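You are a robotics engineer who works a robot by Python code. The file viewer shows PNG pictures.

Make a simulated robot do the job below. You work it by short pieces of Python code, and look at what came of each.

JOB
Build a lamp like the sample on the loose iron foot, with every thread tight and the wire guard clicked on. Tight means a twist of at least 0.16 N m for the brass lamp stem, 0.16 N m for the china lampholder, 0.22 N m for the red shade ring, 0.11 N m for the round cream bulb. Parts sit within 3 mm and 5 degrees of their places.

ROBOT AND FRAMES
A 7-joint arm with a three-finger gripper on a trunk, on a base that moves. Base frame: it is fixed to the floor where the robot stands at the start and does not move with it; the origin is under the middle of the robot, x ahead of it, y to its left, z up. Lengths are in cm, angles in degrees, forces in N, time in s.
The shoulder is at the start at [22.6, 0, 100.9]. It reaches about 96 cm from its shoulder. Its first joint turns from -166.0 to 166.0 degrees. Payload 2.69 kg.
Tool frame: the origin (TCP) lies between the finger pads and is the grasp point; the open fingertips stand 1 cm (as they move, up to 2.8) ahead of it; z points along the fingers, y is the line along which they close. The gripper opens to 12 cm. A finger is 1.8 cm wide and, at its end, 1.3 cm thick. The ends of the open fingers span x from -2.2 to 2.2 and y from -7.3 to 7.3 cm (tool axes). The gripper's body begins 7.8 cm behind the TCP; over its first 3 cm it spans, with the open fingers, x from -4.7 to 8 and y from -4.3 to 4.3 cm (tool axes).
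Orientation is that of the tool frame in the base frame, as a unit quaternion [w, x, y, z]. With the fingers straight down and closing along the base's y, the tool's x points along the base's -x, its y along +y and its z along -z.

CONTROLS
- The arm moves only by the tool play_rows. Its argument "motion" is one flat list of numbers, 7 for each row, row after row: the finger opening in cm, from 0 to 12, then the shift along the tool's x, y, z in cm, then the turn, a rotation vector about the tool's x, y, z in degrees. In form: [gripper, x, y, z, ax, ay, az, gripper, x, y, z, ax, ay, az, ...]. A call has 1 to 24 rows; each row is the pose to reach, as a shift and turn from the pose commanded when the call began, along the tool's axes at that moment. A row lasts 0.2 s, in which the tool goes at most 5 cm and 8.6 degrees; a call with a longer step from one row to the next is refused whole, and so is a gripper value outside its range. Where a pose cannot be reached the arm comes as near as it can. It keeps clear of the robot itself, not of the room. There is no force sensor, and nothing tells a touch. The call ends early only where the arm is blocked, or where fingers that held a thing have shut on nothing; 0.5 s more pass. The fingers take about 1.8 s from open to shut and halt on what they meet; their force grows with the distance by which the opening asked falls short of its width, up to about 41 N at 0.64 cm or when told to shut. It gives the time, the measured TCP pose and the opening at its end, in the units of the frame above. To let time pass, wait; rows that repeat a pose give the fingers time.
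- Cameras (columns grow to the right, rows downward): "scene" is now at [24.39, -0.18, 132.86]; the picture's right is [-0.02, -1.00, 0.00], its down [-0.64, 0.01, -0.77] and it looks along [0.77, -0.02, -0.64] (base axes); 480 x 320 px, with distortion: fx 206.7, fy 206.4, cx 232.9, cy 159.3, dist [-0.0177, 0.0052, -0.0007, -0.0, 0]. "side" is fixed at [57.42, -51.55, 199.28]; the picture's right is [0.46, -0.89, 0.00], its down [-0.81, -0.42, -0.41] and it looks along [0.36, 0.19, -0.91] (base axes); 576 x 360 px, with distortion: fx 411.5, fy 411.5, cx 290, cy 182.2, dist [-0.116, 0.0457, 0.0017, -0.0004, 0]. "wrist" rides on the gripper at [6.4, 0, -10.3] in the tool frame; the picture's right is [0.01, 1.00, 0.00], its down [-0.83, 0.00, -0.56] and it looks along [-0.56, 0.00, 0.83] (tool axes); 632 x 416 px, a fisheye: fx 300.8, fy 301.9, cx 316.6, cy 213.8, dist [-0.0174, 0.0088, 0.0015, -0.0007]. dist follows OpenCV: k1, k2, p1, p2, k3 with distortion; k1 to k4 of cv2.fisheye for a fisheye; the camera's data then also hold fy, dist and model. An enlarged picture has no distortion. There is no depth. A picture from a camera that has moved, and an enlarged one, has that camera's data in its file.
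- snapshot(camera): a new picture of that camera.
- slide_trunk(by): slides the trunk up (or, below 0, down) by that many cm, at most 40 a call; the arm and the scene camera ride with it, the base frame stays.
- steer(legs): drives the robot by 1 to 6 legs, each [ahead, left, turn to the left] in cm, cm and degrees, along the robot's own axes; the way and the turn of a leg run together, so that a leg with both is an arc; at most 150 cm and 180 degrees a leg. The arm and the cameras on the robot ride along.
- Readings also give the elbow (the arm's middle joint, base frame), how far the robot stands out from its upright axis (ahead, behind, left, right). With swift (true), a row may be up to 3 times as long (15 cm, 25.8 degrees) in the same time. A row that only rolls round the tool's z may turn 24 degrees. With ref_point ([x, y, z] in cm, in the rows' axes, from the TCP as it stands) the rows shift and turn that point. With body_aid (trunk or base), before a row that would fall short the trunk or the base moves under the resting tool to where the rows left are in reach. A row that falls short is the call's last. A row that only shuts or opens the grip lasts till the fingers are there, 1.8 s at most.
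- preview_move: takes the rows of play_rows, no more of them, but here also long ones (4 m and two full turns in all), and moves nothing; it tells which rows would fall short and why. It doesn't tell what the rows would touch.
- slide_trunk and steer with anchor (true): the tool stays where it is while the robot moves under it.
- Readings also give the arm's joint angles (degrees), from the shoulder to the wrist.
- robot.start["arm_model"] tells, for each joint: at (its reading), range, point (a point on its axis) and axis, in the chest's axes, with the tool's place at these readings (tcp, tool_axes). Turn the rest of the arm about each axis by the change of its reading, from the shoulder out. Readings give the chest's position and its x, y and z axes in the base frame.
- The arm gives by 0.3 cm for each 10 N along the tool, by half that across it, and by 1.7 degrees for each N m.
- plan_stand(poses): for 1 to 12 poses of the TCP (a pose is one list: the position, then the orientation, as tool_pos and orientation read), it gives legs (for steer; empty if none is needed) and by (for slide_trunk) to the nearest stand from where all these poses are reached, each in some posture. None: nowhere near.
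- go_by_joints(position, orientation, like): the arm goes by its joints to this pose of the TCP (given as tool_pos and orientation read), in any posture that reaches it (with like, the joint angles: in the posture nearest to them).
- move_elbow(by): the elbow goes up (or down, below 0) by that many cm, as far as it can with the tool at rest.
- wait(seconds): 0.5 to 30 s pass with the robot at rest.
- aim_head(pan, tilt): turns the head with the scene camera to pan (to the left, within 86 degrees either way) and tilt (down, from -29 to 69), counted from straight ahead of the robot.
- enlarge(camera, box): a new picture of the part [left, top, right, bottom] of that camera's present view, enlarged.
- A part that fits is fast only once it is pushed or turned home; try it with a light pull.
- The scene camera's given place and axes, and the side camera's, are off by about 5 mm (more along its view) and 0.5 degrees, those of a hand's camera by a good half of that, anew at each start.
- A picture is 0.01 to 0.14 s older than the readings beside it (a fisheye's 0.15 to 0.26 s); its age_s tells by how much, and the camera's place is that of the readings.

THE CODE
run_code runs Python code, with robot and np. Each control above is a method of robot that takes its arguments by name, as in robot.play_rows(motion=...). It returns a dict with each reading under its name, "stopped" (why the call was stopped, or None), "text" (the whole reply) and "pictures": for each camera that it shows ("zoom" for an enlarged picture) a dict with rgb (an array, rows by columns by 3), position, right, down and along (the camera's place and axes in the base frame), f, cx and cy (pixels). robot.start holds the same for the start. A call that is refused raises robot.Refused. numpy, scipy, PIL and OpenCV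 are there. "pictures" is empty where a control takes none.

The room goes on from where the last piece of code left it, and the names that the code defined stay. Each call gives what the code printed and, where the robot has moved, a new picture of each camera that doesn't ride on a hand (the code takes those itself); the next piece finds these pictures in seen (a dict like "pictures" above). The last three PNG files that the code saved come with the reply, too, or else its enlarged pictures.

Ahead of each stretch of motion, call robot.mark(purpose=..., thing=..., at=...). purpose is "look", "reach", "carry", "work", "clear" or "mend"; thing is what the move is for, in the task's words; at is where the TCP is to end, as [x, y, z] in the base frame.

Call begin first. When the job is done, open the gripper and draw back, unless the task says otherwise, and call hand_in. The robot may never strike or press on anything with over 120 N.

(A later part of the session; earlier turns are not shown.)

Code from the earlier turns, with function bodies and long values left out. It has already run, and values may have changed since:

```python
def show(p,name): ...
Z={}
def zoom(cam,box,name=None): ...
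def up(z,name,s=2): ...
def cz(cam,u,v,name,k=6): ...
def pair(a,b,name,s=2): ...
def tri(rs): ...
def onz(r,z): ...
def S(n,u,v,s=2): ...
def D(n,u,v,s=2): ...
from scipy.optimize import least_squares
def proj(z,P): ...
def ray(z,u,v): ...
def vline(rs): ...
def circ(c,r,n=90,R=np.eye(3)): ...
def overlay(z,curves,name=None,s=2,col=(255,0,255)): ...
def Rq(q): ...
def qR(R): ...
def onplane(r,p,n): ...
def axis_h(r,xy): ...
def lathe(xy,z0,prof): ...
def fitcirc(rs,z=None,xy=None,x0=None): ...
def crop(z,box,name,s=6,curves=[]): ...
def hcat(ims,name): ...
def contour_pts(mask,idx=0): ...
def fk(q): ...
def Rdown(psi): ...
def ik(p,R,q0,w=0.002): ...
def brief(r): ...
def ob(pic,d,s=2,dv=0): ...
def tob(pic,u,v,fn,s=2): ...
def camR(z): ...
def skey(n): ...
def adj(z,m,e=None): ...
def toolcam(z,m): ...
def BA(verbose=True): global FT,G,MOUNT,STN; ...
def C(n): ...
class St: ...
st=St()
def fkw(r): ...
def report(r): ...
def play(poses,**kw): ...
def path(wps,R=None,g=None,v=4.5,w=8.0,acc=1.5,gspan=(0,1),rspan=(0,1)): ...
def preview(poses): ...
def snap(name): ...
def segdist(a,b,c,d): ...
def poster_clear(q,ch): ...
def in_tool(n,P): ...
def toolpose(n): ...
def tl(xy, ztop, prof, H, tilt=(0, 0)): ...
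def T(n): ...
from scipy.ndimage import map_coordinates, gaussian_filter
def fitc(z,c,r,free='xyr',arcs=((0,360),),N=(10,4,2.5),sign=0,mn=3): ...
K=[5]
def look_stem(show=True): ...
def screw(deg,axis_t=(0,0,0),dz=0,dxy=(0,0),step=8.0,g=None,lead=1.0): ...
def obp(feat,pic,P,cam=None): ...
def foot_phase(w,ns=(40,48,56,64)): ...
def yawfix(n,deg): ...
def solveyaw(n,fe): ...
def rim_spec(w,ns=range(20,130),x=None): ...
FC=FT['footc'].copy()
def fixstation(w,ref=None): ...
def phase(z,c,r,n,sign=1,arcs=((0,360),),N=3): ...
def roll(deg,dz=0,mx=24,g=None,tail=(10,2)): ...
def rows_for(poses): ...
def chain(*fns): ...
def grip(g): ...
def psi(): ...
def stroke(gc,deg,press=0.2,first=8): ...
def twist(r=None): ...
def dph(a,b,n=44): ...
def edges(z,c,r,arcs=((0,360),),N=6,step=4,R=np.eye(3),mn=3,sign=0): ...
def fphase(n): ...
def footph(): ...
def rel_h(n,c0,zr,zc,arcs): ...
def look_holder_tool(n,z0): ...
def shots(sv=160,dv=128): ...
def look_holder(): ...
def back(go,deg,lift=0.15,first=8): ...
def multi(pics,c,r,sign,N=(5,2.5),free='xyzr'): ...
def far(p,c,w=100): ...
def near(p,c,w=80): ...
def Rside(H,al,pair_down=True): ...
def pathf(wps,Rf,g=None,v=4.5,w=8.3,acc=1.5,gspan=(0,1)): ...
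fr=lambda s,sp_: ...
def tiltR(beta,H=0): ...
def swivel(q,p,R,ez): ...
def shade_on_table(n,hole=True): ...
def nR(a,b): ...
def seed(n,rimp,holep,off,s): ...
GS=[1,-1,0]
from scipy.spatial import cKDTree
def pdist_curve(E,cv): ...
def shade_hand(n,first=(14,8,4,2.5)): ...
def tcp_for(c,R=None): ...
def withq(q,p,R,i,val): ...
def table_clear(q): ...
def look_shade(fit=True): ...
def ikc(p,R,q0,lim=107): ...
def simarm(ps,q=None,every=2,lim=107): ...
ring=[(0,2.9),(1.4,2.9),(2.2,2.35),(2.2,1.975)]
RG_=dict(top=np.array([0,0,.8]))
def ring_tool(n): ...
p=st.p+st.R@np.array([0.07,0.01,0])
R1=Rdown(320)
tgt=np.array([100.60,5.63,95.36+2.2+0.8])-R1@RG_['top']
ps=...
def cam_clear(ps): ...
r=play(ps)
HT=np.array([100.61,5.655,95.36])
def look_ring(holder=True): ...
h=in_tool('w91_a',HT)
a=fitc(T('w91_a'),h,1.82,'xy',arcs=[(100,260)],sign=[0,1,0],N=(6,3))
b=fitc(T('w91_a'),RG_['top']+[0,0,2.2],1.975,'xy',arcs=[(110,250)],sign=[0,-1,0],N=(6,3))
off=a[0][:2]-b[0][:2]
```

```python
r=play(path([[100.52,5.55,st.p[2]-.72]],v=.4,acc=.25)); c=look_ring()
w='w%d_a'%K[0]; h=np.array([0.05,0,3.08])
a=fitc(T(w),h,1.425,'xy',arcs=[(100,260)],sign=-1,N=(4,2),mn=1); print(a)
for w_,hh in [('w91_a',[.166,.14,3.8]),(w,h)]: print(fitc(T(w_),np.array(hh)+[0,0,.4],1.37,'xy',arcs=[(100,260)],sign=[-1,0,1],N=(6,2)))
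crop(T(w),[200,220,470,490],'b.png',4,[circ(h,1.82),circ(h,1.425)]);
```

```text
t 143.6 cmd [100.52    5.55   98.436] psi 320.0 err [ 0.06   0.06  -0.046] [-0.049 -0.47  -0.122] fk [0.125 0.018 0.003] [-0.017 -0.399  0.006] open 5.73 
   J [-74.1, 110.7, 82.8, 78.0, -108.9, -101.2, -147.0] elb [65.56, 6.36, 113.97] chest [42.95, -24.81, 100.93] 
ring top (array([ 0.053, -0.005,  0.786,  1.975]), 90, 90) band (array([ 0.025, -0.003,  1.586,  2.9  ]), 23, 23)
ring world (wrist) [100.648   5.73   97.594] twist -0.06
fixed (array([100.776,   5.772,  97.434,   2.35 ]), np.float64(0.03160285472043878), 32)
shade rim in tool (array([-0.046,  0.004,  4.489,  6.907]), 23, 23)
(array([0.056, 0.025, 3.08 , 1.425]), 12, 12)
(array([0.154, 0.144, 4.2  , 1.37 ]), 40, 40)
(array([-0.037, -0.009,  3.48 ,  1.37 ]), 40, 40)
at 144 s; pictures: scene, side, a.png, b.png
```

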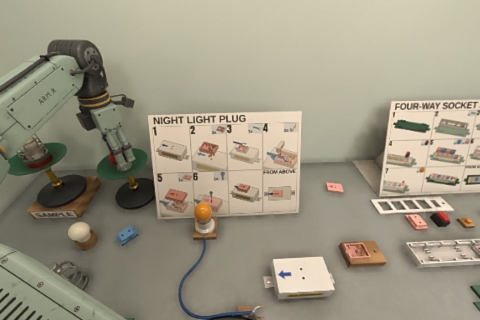

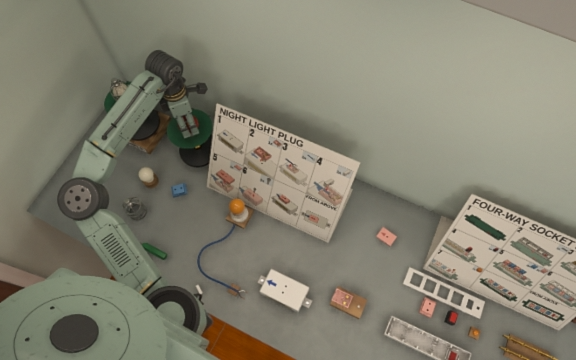

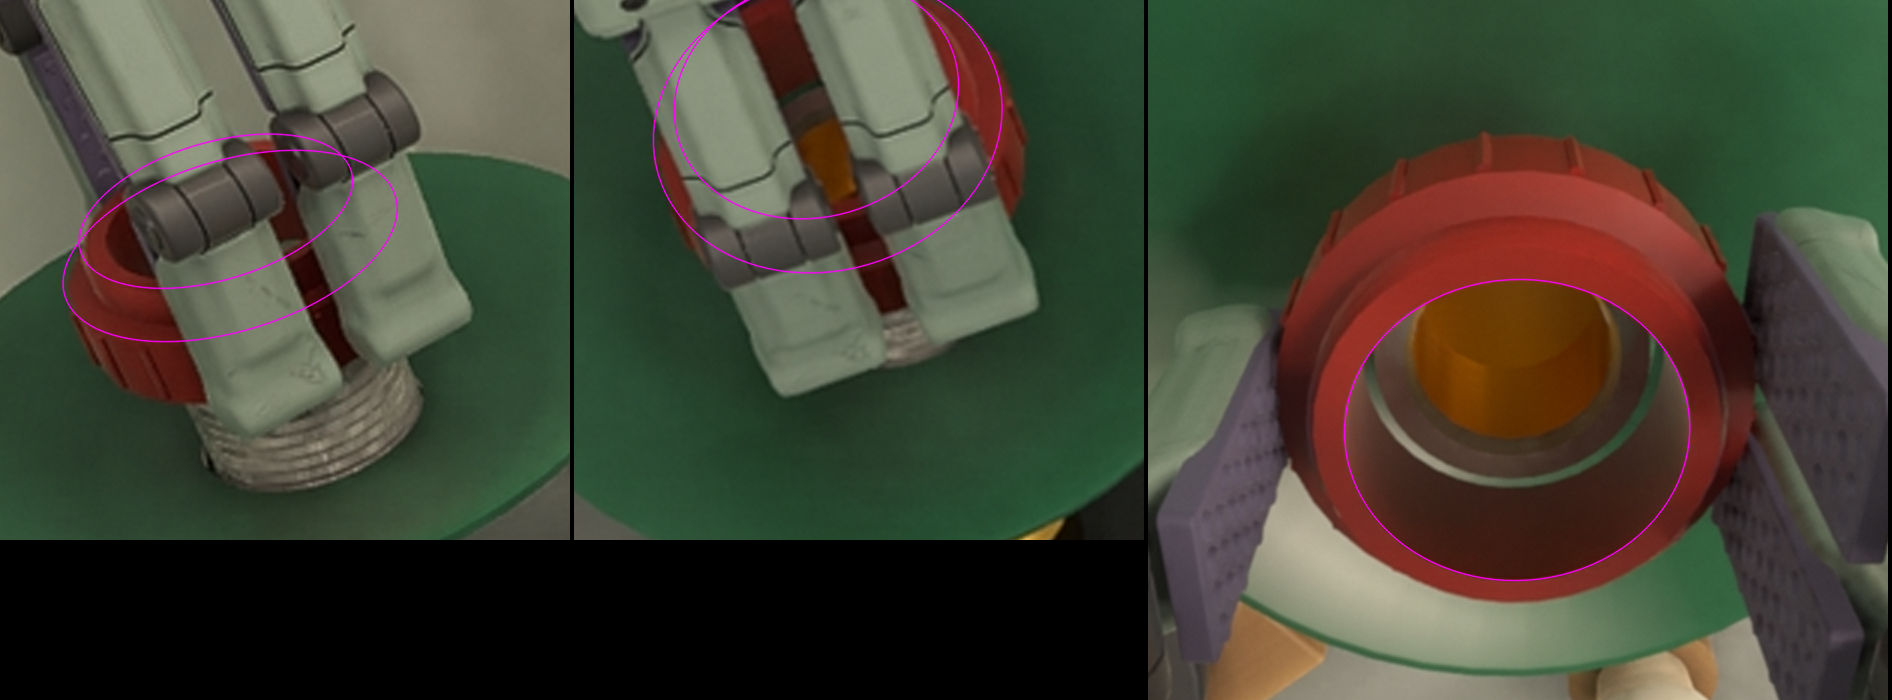

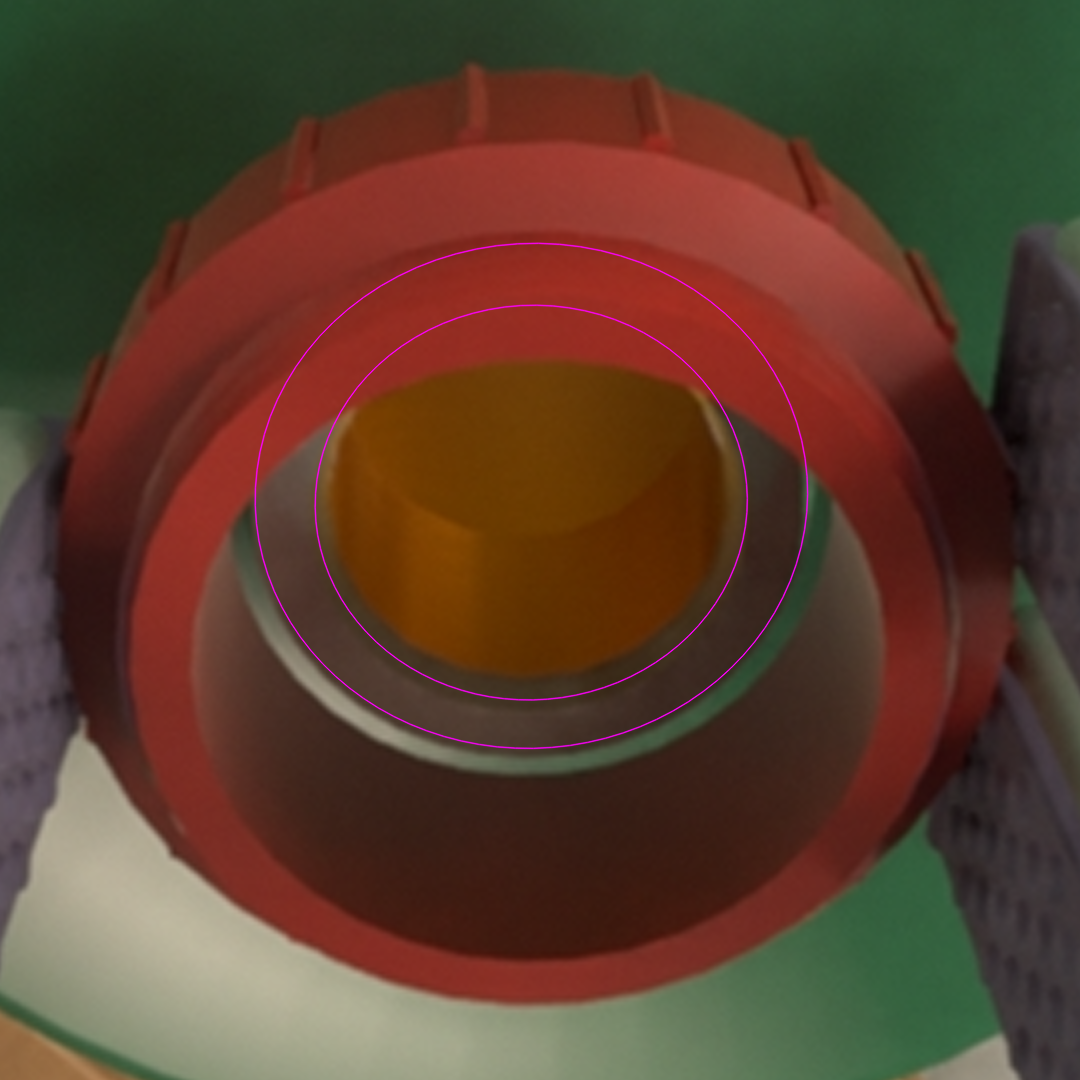

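```python
robot.mark(purpose='work',thing='red shade ring',at=[100.55,5.6,95.6])
def sprung(r=None):
    r=r or st.r; return float((r['tool_pos'][2]-st.p[2]+fkw(r)[0][2]+r['chest position'][2]-st.p[2])/2)
def holder_in(w,z):
    a=fitc(T(w),[0,0,z+.4],1.37,'xyz',arcs=[(90,270)],sign=[-1,0,1],N=(9,4,2)); print('holder top in tool',a[0][:3]-[0,0,.4],a[1:]); return a[0][:3]-[0,0,.4]
AXR=[.04,-.005,0]
r=play(screw(24,AXR,dz=-.8,dxy=(-.02,.04))); 
for i in range(3):
    print('sprung',sprung())
    if sprung()>.13: break
    r=play(screw(16,AXR,dz=-.6))
c=look_ring(); w='w%d_a'%K[0]; holder_in(w,st.p[2]+sprung()-95.36);
```

```text
t 144.6 cmd [100.512   5.602  97.636] psi 296.0 err [ 0.068 -0.022 -0.046] [-0.024 -0.255  0.108] fk [ 0.166 -0.067 -0.055] [-0.078 -0.233  0.123] open 5.73 
   J [-74.2, 108.4, 81.2, 79.0, -106.6, -101.9, -123.8] elb [65.37, 6.8, 113.23] chest [42.97, -24.79, 100.95] 
sprung -0.05047856352810243
t 145.3 cmd [100.522   5.607  97.036] psi 280.0 err [-0.082  0.093  0.004] [ 0.028 -0.323 -0.227] fk [-0.011  0.109 -0.017] [ 0.05 -0.31 -0.19] open 5.73 
   J [-74.5, 107.4, 80.7, 79.7, -105.5, -101.9, -108.4] elb [65.17, 7.09, 112.32] chest [42.87, -24.74, 100.92] 
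sprung -0.006363666435895254
t 146.1 cmd [100.533   5.608  96.436] psi 264.0 err [ 0.157  0.012 -0.036] [0.    0.    0.077] fk [0.079 0.132 0.043] [ 0.08  -0.039  0.011] open 5.73 
   J [-74.3, 105.4, 79.2, 79.9, -103.6, -102.9, -92.6] elb [65.84, 7.72, 110.95] chest [42.89, -24.74, 100.93] 
sprung 0.0034220127892794494
t 146.8 cmd [100.544   5.607  95.836] psi 248.0 err [0.076 0.053 0.574] [ 0.287 -0.221 -0.143] fk [ 0.154 -0.089  0.45 ] [ 0.121 -0.226 -0.052] open 5.73 
   J [-74.1, 104.5, 78.4, 80.2, -102.5, -103.4, -77.1] elb [65.4, 7.48, 110.72] chest [42.88, -24.85, 100.93] 
ring top (array([ 0.015, -0.015,  0.818,  1.975]), 90, 90) band (array([-0.002, -0.016,  1.618,  2.9  ]), 23, 23)
ring world (wrist) [100.769   5.639  95.532] twist -0.1
fixed (array([100.611,   5.462,  95.755,   2.35 ]), np.float64(0.03343211874339236), 39)
shade rim in tool (array([-0.001,  0.049,  2.395,  6.907]), 25, 25)
holder top in tool [-0.25   0.003  1.291] (45, 45)
at 147 s; pictures: scene, side, a.png
```

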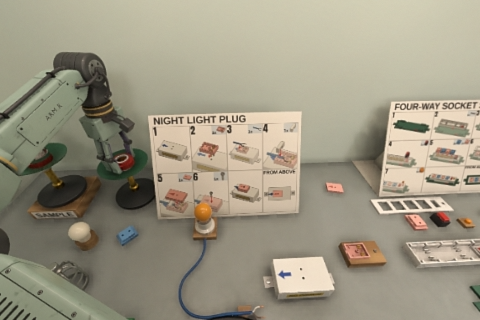

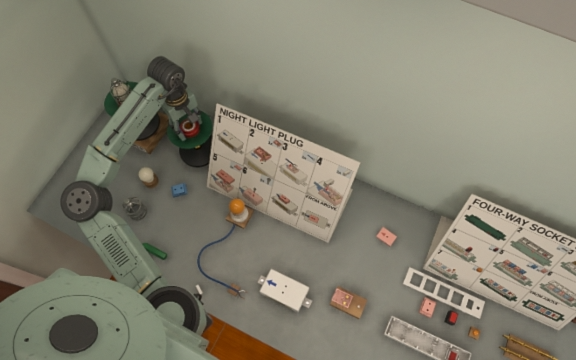

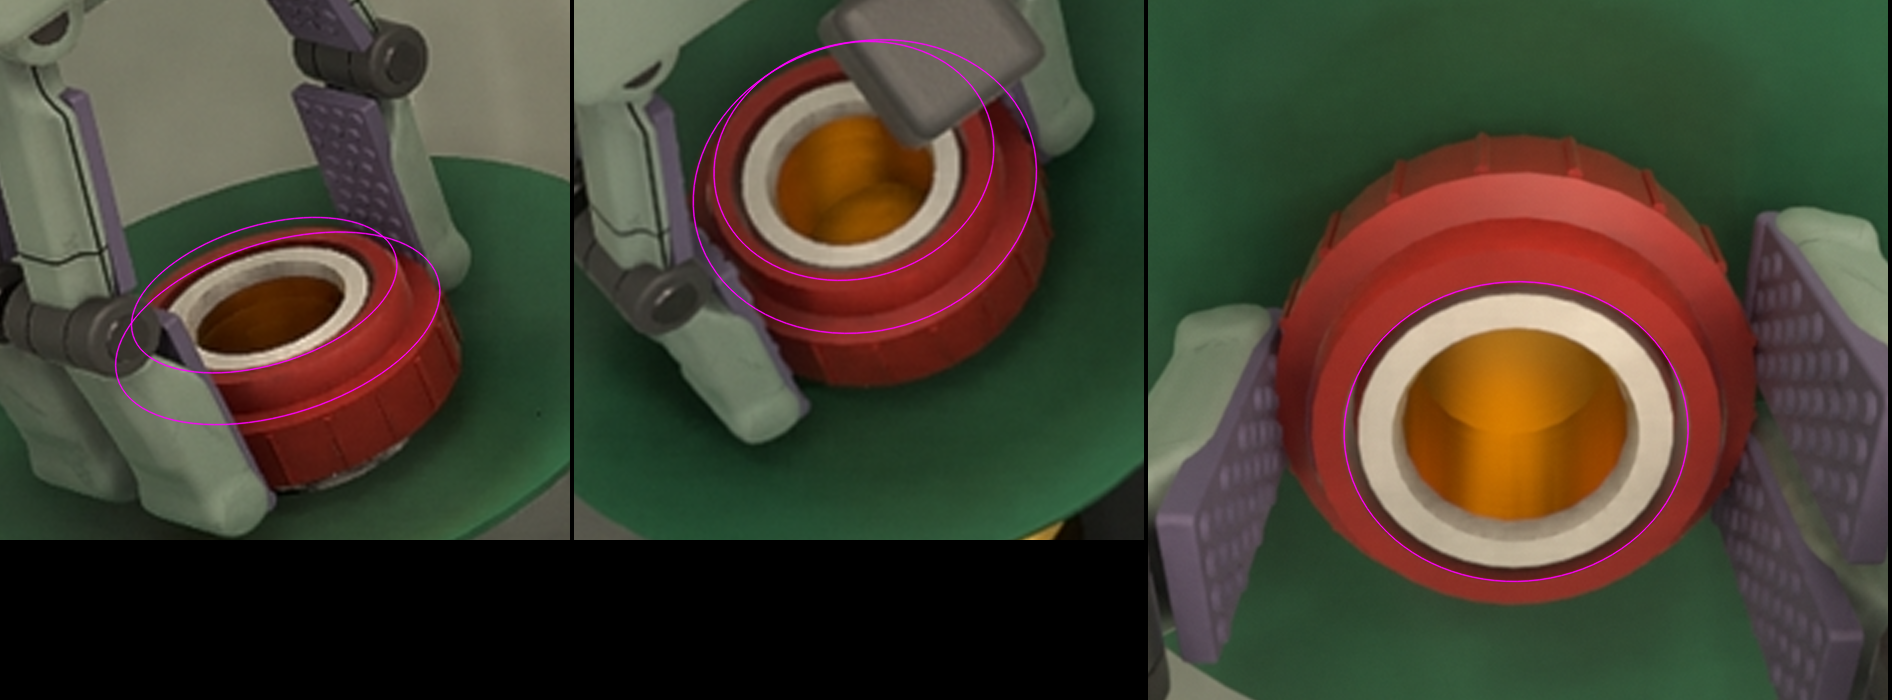

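```python
AXC=np.array([100.54,5.60])
r=play(chain(lambda:screw(8,dz=.08,dxy=AXC-st.p[:2]),lambda:roll(230)))
RG_['band']=RG_['top']+[0,0,.8]; RG_['h']=np.array([0,0,.8])
def ring_state(w):
    z=T(w); h=fitc(z,RG_['h'],1.82,'xyz',arcs=[(60,300)],sign=[0,-1,0],N=(8,4,2)); h2=fitc(z,h[0][:3],1.425,'xyz',sign=1,N=(2.5,2)); RG_['h']=h2[0][:3]
    zs=np.arange(1.0,2.8,.02); im=gaussian_filter(z['rgb'][...,0].astype(float),.8); sc=[]
    for zz in zs:
        t=np.radians(np.arange(-45,35,1.)); v=0
        for r_,dz,sg in [(2.9,0,1),(2.9,1.4,1)]:
            p=[proj(z,np.c_[h2[0][0]+(r_+e)*np.cos(t),h2[0][1]+(r_+e)*np.sin(t),0*t+zz+dz]) for e in (-.04,.04)]
            v+=np.median(map_coordinates(im,p[0].T[::-1],order=1)-map_coordinates(im,p[1].T[::-1],order=1))
        sc.append(v)
    zb=zs[np.argmax(sc)]; print('holder top',h2[0][:3],'band z %.2f'%zb,'ring top below holder top %.2f'%(zb-.8-h2[0][2]),'tip over ring bottom %.2f'%(zb+1.4-2.55))
    return [circ(h2[0][:3],1.425),circ([*h2[0][:2],zb],2.9),circ([*h2[0][:2],zb+1.4],2.9)]
def fphase2(n):
    z=C(n); arcs=[(140,250)]; x=fitc(z,FC-[0,0,.1],6.48,'xy',arcs=[(140,160)],sign=1,N=(3,2))[0] if False else None
    return phase(z,np.array([100.62,5.63,79.85]),6.5,44,arcs=[(160,275)],N=3)
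def look_ring():
    K[0]+=1;k=K[0]; w,s,d='w%d_a'%k,'s%d'%k,'d%d'%k
    cz('wrist',316,165,w,2.2);cz('scene',124,162,s,5);cz('side',190,143,d,6)
    cv=ring_state(w); print('twist %.2f sprung %.2f'%(twist(),sprung()),'foot',fphase2(d))
    hcat([crop(C(s),[140,60,330,240],None,3),crop(C(d),[190,20,380,200],None,3),crop(T(w),[150,170,520,520],None,2,cv)],'a.png')
ring_state('w93_a'); print([fphase2('d%d'%k) for k in (91,92,93)]); look_ring()
```

```text
t 149.7 cmd [100.54    5.6    95.916] psi 10.0 err [-0.01   0.06   0.164] [-0.01   0.114 -0.212] fk [ 0.065 -0.114  0.141] [ 0.101  0.164 -0.199] open 5.73 
   J [-74.1, 103.4, 77.4, 80.6, -101.4, -104.2, 160.4] elb [65.93, 7.79, 109.9] chest [42.89, -24.85, 100.92] 
holder top [-0.016 -0.015  0.942] band z 1.70 ring top below holder top -0.04 tip over ring bottom 0.55
[(7.1, 0.0007), (7.07, 0.0004), (7.05, 0.0008)]
holder top [-0.047 -0.005  0.669] band z 1.60 ring top below holder top 0.13 tip over ring bottom 0.45
twist -0.21 sprung 0.15 foot (6.94, 0.0012)
at 150 s; pictures: scene, side, a.png
```

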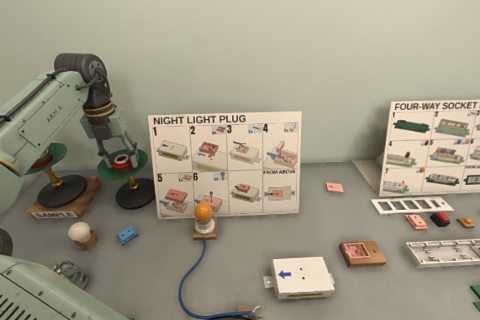

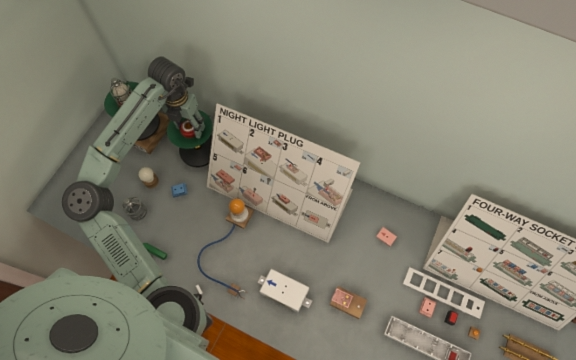

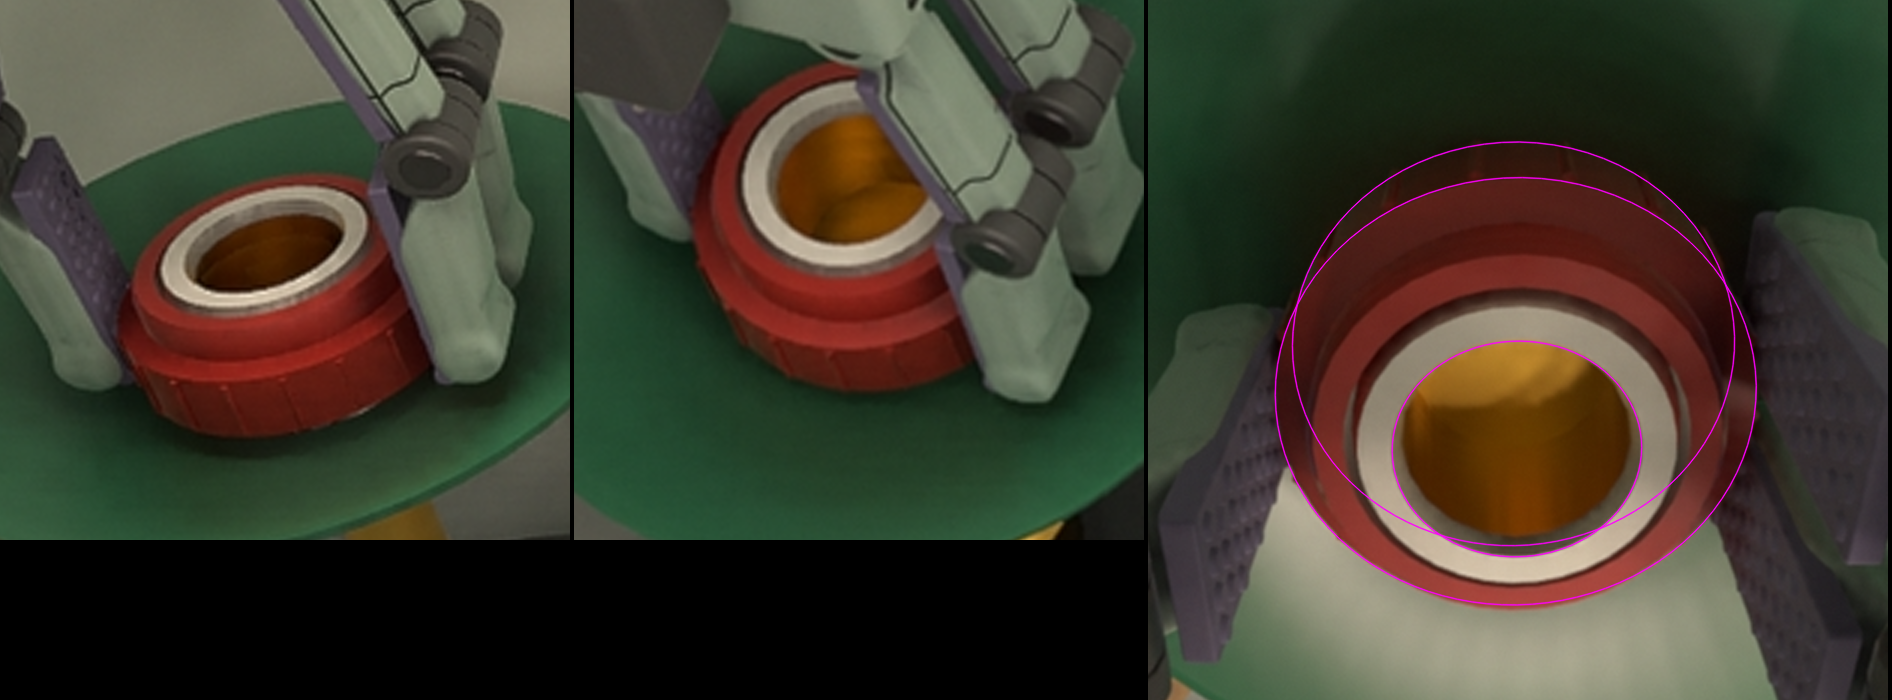

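```python
r=play(back(6.7,320,96.12-st.p[2])); r=play(stroke(5.35,320,0.38)); look_ring()
if twist()>-.5:
    r=play(back(6.7,320,96.05-st.p[2])); r=play(stroke(5.4,320,0.38)); look_ring()
```

```text
t 153.8 cmd [100.54   5.6   96.12] psi 330.0 err [0.09 0.08 0.1 ] [ 0.14   0.081 -0.455] fk [0.102 0.11  0.015] [ 0.065 -0.049 -0.582] open 6.75 
   J [-75.2, 113.6, 89.2, 80.1, -113.1, -94.7, -156.6] elb [64.93, 6.08, 115.71] chest [42.91, -24.77, 100.9] 
t 158.0 cmd [100.54   5.6   95.74] psi 10.0 err [0.12 0.12 0.24] [-0.01   0.114  0.244] fk [0.05  0.072 0.204] [-0.051  0.226  0.106] open 5.71 
   J [-74.1, 103.3, 77.4, 80.5, -101.4, -104.1, 160.8] elb [65.47, 7.75, 109.9] chest [42.83, -24.7, 100.87] 
holder top [-0.064 -0.008  0.468] band z 1.68 ring top below holder top 0.41 tip over ring bottom 0.53
twist 0.18 sprung 0.22 foot (0.6, 0.0014)
t 161.8 cmd [100.54   5.6   96.05] psi 330.0 err [ 0.19  0.08 -0.09] [-0.221  0.059 -0.344] fk [0.144 0.113 0.043] [-0.24  -0.023 -0.446] open 6.71 
   J [-75.0, 112.2, 87.8, 80.0, -111.8, -95.9, -157.0] elb [64.74, 6.34, 114.46] chest [42.9, -24.64, 100.99] 
t 166.2 cmd [100.54   5.6   95.67] psi 10.0 err [0.21 0.02 0.02] [-0.01   0.114  0.358] fk [0.083 0.176 0.135] [-0.117  0.14   0.226] open 5.7 
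   J [-74.0, 102.3, 76.6, 80.6, -100.4, -104.8, 160.8] elb [66.12, 7.66, 109.52] chest [42.9, -24.65, 100.97] 
holder top [-0.097  0.054  0.272] band z 1.70 ring top below holder top 0.63 tip over ring bottom 0.55
twist 0.29 sprung 0.08 foot (5.43, 0.0035)
at 166 s; pictures: scene, side, a.png
```

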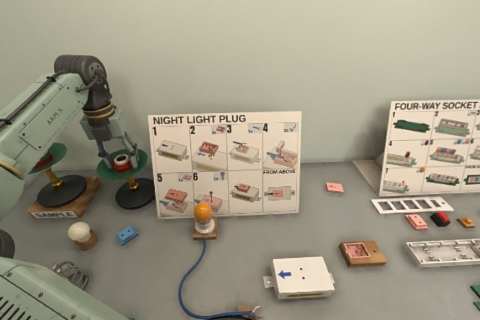

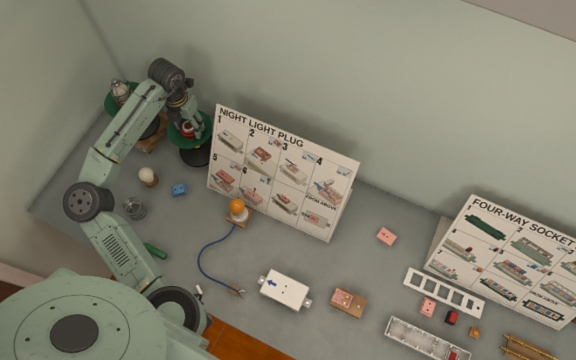

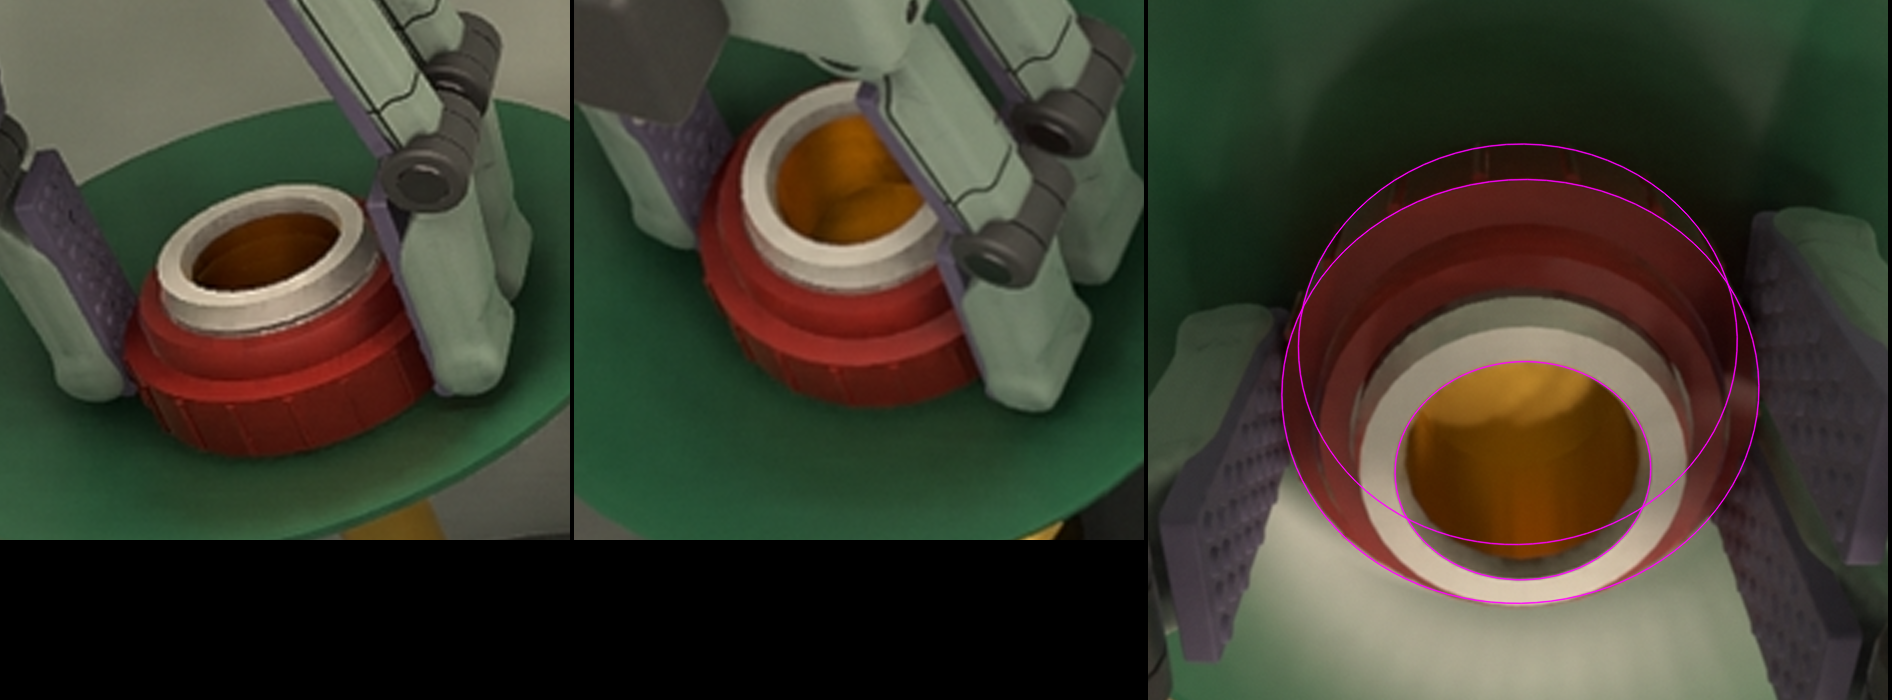

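```python
AXC=np.array([100.51,5.58])
r=play(back(6.6,290,95.92-st.p[2])); r=play(stroke(5.4,150,0.38)); look_ring()
for i in range(7):
    if twist()<-.75: break
    r=play(roll(20,mx=12,tail=(6,2))); look_ring()
```

```text
t 169.9 cmd [100.51   5.58  95.92] psi 300.0 err [0.05 0.02 0.03] [-0.199  0.115 -0.254] fk [0.057 0.219 0.118] [-0.134  0.083 -0.254] open 6.61 
   J [-75.3, 112.5, 88.1, 80.3, -112.1, -95.5, -126.7] elb [64.94, 6.51, 114.78] chest [42.91, -24.63, 100.97] 
t 172.5 cmd [100.51   5.58  95.54] psi 150.0 err [0.23 0.02 0.16] [-0.03  -0.111  0.128] fk [0.133 0.028 0.216] [-0.108 -0.235  0.147] open 5.68 
   J [-74.0, 102.9, 77.2, 80.6, -101.0, -104.2, 20.7] elb [65.95, 7.74, 109.66] chest [42.82, -24.72, 100.86] 
holder top [-0.059  0.005  0.351] band z 1.98 ring top below holder top 0.83 tip over ring bottom 0.83
twist 0.14 sprung 0.19 foot (1.19, 0.0011)
t 173.5 cmd [100.51   5.58  95.54] psi 130.0 err [0.02 0.05 0.3 ] [-0.304 -0.111 -0.354] fk [ 0.146 -0.06   0.265] [-0.268 -0.131 -0.29 ] open 5.63 
   J [-74.5, 104.2, 78.8, 81.0, -102.5, -102.7, 40.4] elb [65.51, 7.62, 110.72] chest [42.92, -24.79, 101.02] 
holder top [-0.077  0.015  0.316] band z 1.92 ring top below holder top 0.80 tip over ring bottom 0.77
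twist -0.32 sprung 0.28 foot (7.32, 0.0008)
t 174.6 cmd [100.51   5.58  95.54] psi 110.0 err [0.02 0.1  0.27] [-0.413  0.009 -0.269] fk [0.088 0.059 0.171] [-0.337  0.162 -0.262] open 5.63 
   J [-74.4, 103.2, 77.8, 81.1, -101.2, -103.6, 60.3] elb [65.78, 7.7, 110.0] chest [42.91, -24.8, 101.03] 
holder top [-0.16   0.011  0.283] band z 1.92 ring top below holder top 0.84 tip over ring bottom 0.77
twist -0.27 sprung 0.22 foot (1.64, 0.0012)
t 175.6 cmd [100.51   5.58  95.54] psi 90.0 err [0.07 0.3  0.22] [-0.405  0.243 -1.297] fk [0.179 0.063 0.097] [-0.431  0.323 -1.249] open 5.71 
   J [-74.3, 102.8, 77.1, 81.0, -100.6, -104.1, 79.3] elb [65.75, 7.7, 109.84] chest [42.97, -24.85, 100.79] 
holder top [-0.28  -0.001  0.223] band z 1.84 ring top below holder top 0.82 tip over ring bottom 0.69
twist -1.27 sprung 0.16 foot (6.81, 0.0015)
at 176 s; pictures: scene, side, a.png
```

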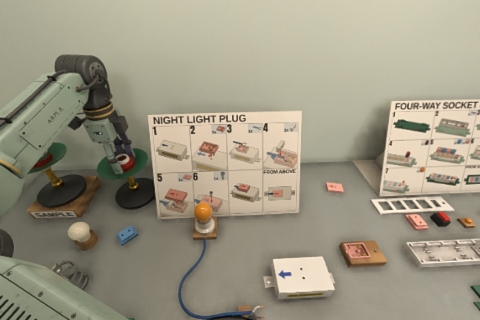

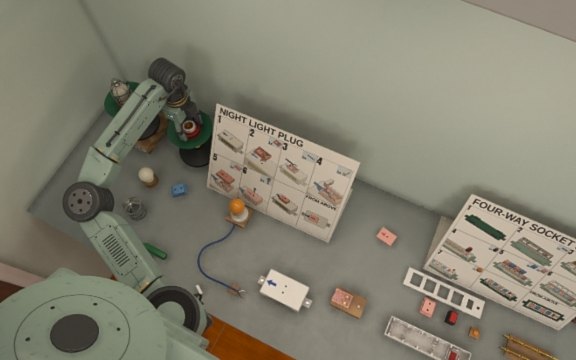

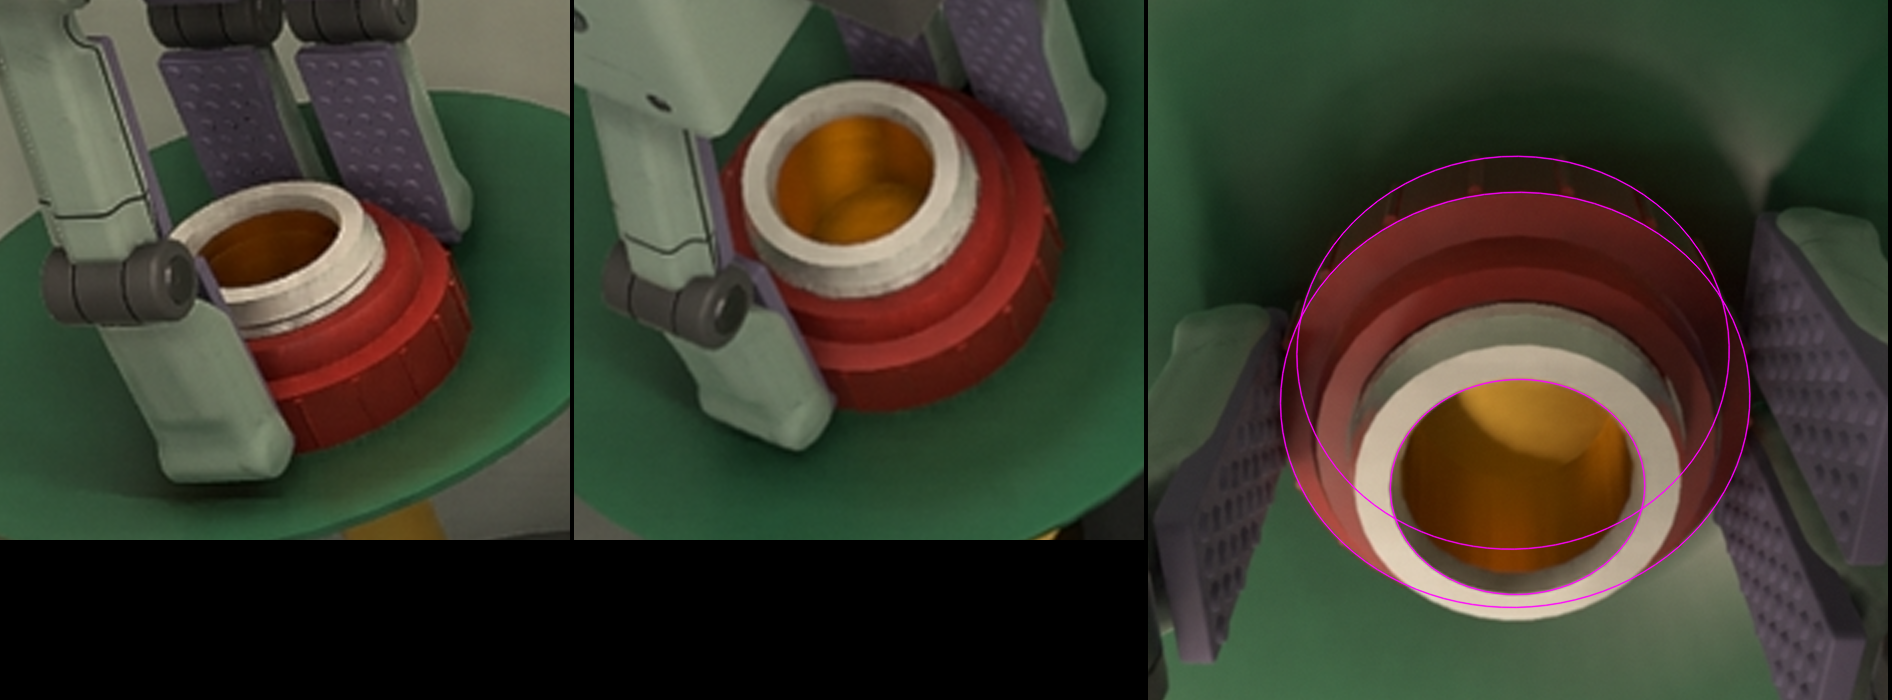

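```python
robot.mark(purpose='clear',thing='red shade ring',at=[100.3,5.6,100])
r=play([(6.6,st.p+[0,0,.25],st.R),(6.6,st.p+[0,0,.25],st.R)][:1]+[(6.9,st.p+[0,0,.25],st.R)]); print('twist',twist())
def sphere(cams,c,r,free='xyzr',N=(5,2.5),sign=-1):
    x=np.r_[c,r].astype(float); idx=['xyzr'.index(k) for k in free]
    for n in N:
        RS=[]
        for z,arcs in cams:
            d=x[:3]-z['position']; L=np.linalg.norm(d); d/=L; upv=np.array([0,0,1.]) if abs(z['position'][2])>50 else np.array([0,0,-1.])
            e1=upv-d*(upv@d); e1/=np.linalg.norm(e1); R=np.c_[e1,np.cross(d,e1),d]
            RS+=[ray(z,*e) for e in edges(z,x[:3]-d*x[3]**2/L,x[3]*np.sqrt(1-(x[3]/L)**2),arcs,n,R=R,sign=sign)]
        O=np.array([a for a,b in RS]);Dv=np.array([b for a,b in RS])
        def f(p):
            y=x.copy();y[idx]=p; return np.linalg.norm(np.cross(y[:3]-O,Dv),axis=1)-y[3]
        s=least_squares(f,x[idx],loss='soft_l1',f_scale=.02); x[idx]=s.x
    return x,round(float(np.median(np.abs(s.fun))),3),len(RS)
B=sphere([(C(n),[(-85,85)]) for n in ['s_foot','d_foot','w1_a','s1_foot','w_f1']],FT['bulb'],2.25); print(B); BC=B[0][:3]; BR=B[0][3]
tgt=np.array([BC[0],BC[1],91.5])
robot.mark(purpose='reach',thing='round cream bulb',at=[BC[0],BC[1],86.4])
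ps=pathf([[100.2,5.7,99.6],[95,8,101],[87,12,98.5],[84,13.25,94.5],tgt],lambda s:Rdown(90+105*fr(s,(.03,.97))),g=6.8)
print(len(ps)); simarm(ps,None,4); r=play(ps)
cz('wrist',316,165,'w110',2.2); b=sphere([(T('w110'),[(-100,100)])],in_tool('w110',BC),BR,'xyz',N=(8,3)); print(b,in_tool('w110',BC))
up(Z['w110'],'a.png')
hcat([crop(C('s_foot'),[80,150,200,310],None,5,lathe(BC,79.72,[(0,2.45),(2.7,2.45),(3.3,1.5)])),crop(C('s1_foot'),[20,185,170,320],None,5,lathe(BC,79.72,[(0,2.45),(2.7,2.45),(3.3,1.5)]))],'b.png')
```

```text
t 176.2 cmd [100.51   5.58  95.79] psi 90.0 err [ 0.    0.03 -0.07] [ 0.081 -0.243 -0.324] fk [ 0.083 -0.066 -0.061] [ 0.01  -0.215 -0.286] open 6.89 
   J [-74.1, 102.7, 76.9, 80.6, -101.0, -104.7, 80.3] elb [65.62, 7.89, 109.82] chest [42.97, -24.85, 100.79] 
twist -0.3051646733244401
(array([83.864, 13.391, 85.317,  2.24 ]), 0.009, 211)
16
0 [100.5   5.6  96.9] q [ -74.  104.   76.   80. -101. -105.   80.] e 0.00 elb [ 66.   8. 110.] wr [100.   6. 120.] clr 21.6
4 [ 96.4   7.4 100.9] q [ -80.  108.   75.   82. -107. -107.   53.] e 0.00 elb [ 62.   8. 113.] wr [ 96.   7. 124.] clr 21.6
8 [89.5 10.8 99.8] q [ -92.  109.   75.   90. -109. -104.   25.] e 0.00 elb [ 55.   9. 113.] wr [ 90.  11. 123.] clr 21.6
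12 [84.1 13.2 95.1] q [-103.  107.   78.   99. -109.  -98.   -3.] e 0.00 elb [ 49.   9. 112.] wr [ 84.  13. 119.] clr 21.6
15 [83.9 13.4 91.5] q [-104.  106.   82.  101. -107.  -94.  -14.] e 0.00 elb [ 48.  10. 111.] wr [ 84.  13. 115.] clr 21.6
t 179.9 cmd [83.864 13.391 91.5  ] psi 195.0 err [-0.014 -0.011  0.04 ] [ 0.242 -0.084 -0.061] fk [ 0.164 -0.063  0.114] [ 0.118 -0.166  0.096] open 6.89 
   J [-103.6, 105.3, 81.5, 101.2, -106.8, -94.9, -14.4] elb [48.24, 9.78, 111.07] chest [42.96, -24.78, 100.95] 
(array([-0.029, -0.016,  6.121,  2.24 ]), 0.005, 50) [0.075 0.039 6.343]
at 180 s; pictures: scene, side, a.png, b.png
```

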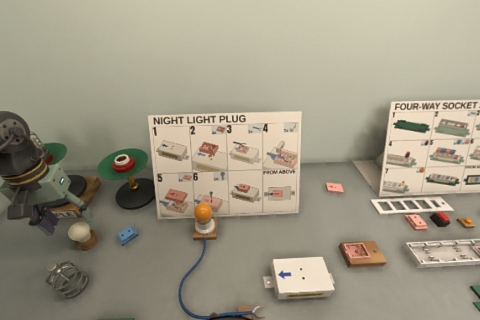

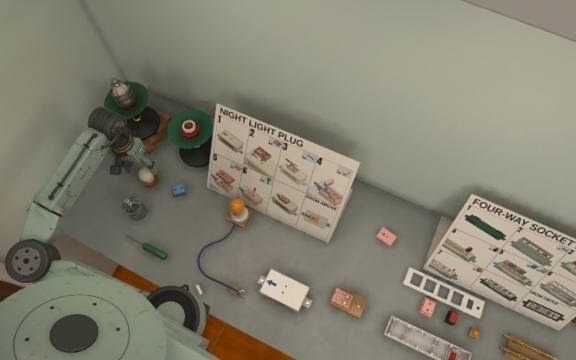

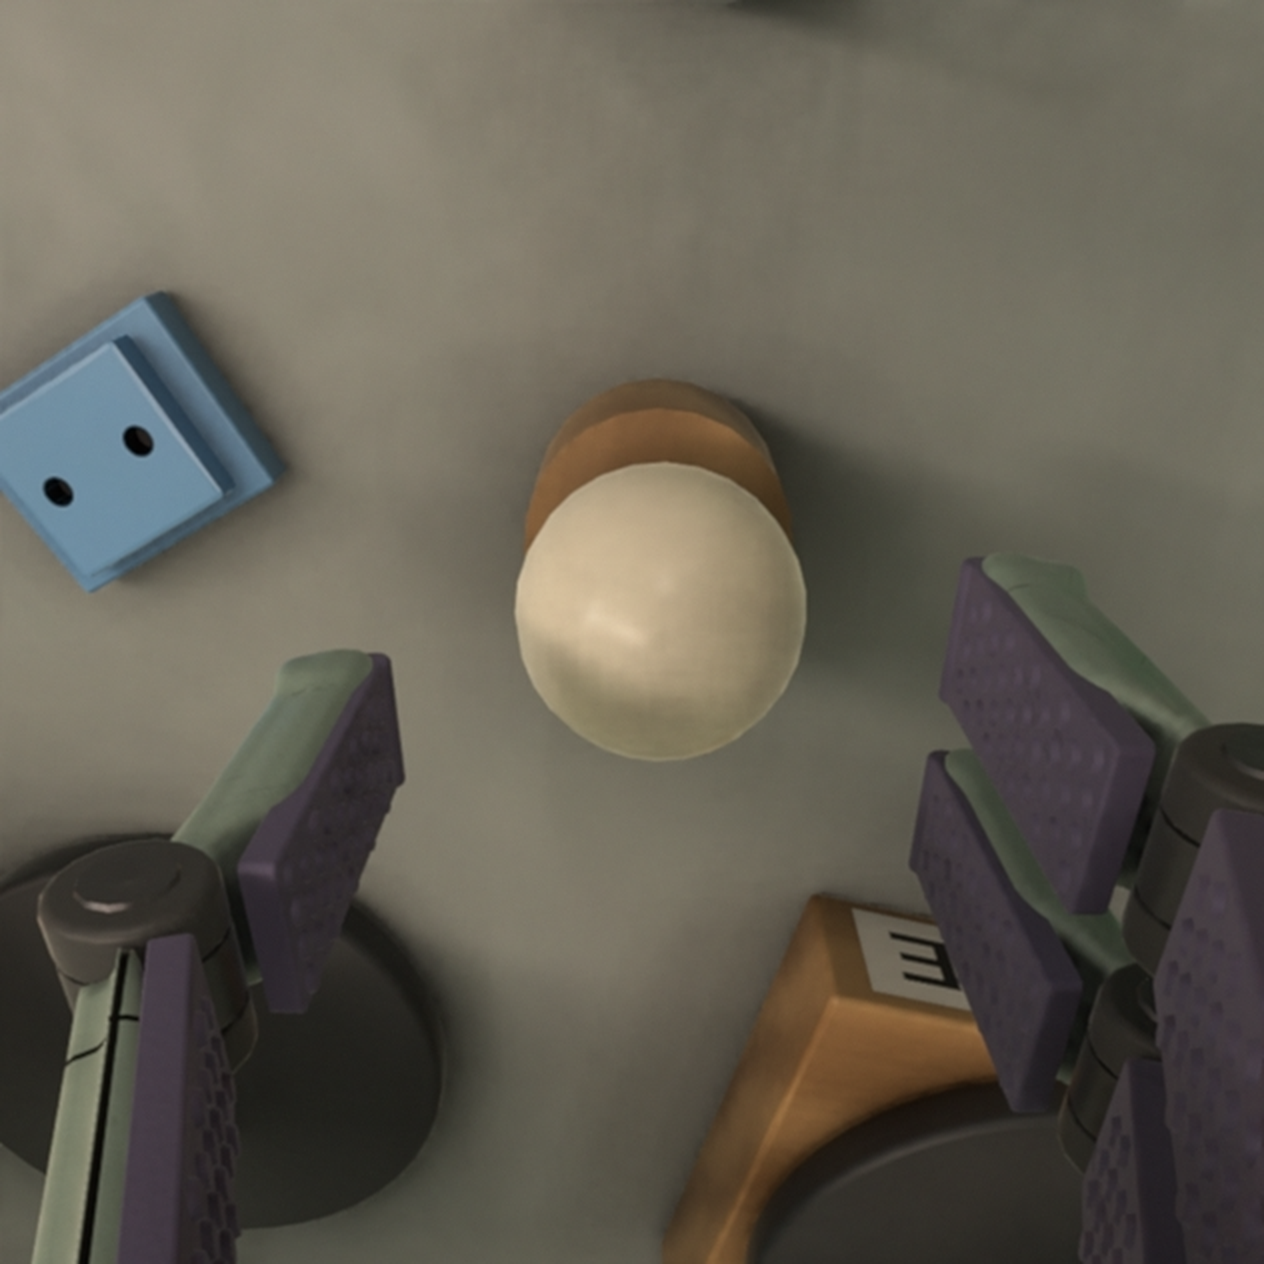

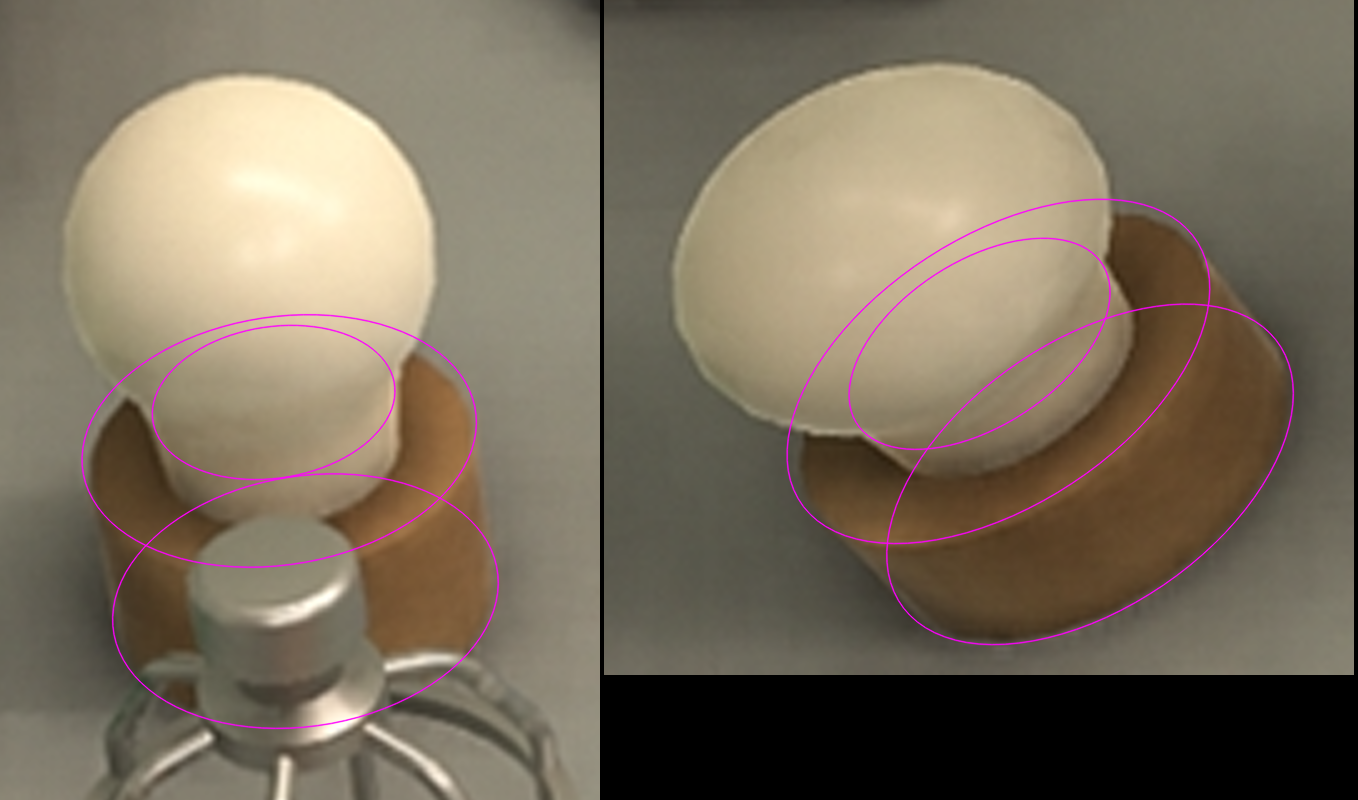

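```python
tgt=st.p+st.R@np.array([-0.02,-0.02,5.1])
r=play(path([tgt],g=5.5,v=2.2,acc=.8))
cz('wrist',316,165,'w111',2.2); b=sphere([(T('w111'),[(-60,60),(130,230)])],[0,0,1.0],BR,'xyz',N=(10,3)); print(b)
ps=[]
if abs(b[0][0])>.1 or abs(b[0][1])>.12:
    ps=[(5.1,st.p+st.R@np.r_[b[0][:2]*.6,0],st.R)]
ps+=[(4.15,ps[0][1] if ps else st.p.copy(),st.R)]
r=play(ps)
cz('wrist',316,165,'w112',2.2); b=sphere([(T('w112'),[(-50,50),(135,225)])],b[0][:3],BR,'xyz',N=(8,3)); print(b); BT=b[0][:3]; up(Z['w112'],'a.png',1)
```

```text
t 181.3 cmd [83.889 13.376 86.4  ] psi 195.0 err [0.091 0.034 0.   ] [ 0.227  0.03  -0.061] fk [-0.003  0.035  0.031] [ 0.176 -0.025  0.052] open 5.64 
   J [-103.7, 101.8, 85.9, 103.5, -102.6, -91.1, -15.3] elb [48.03, 10.28, 108.48] chest [42.78, -24.77, 100.87] 
(array([ 0.022, -0.091,  1.038,  2.24 ]), 0.006, 38)
t 182.1 cmd [83.889 13.376 86.4  ] psi 195.0 err [ 0.081  0.034 -0.01 ] [ 0.227  0.03  -0.061] fk [-0.003  0.076  0.031] [ 0.079 -0.052  0.05 ] open 4.37 
   J [-103.7, 101.8, 85.9, 103.5, -102.5, -91.1, -15.3] elb [47.84, 10.39, 108.27] chest [42.78, -24.77, 100.87] 
(array([0.032, 0.006, 0.902, 2.24 ]), 0.006, 31)
at 182 s; pictures: scene, side, a.png
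```

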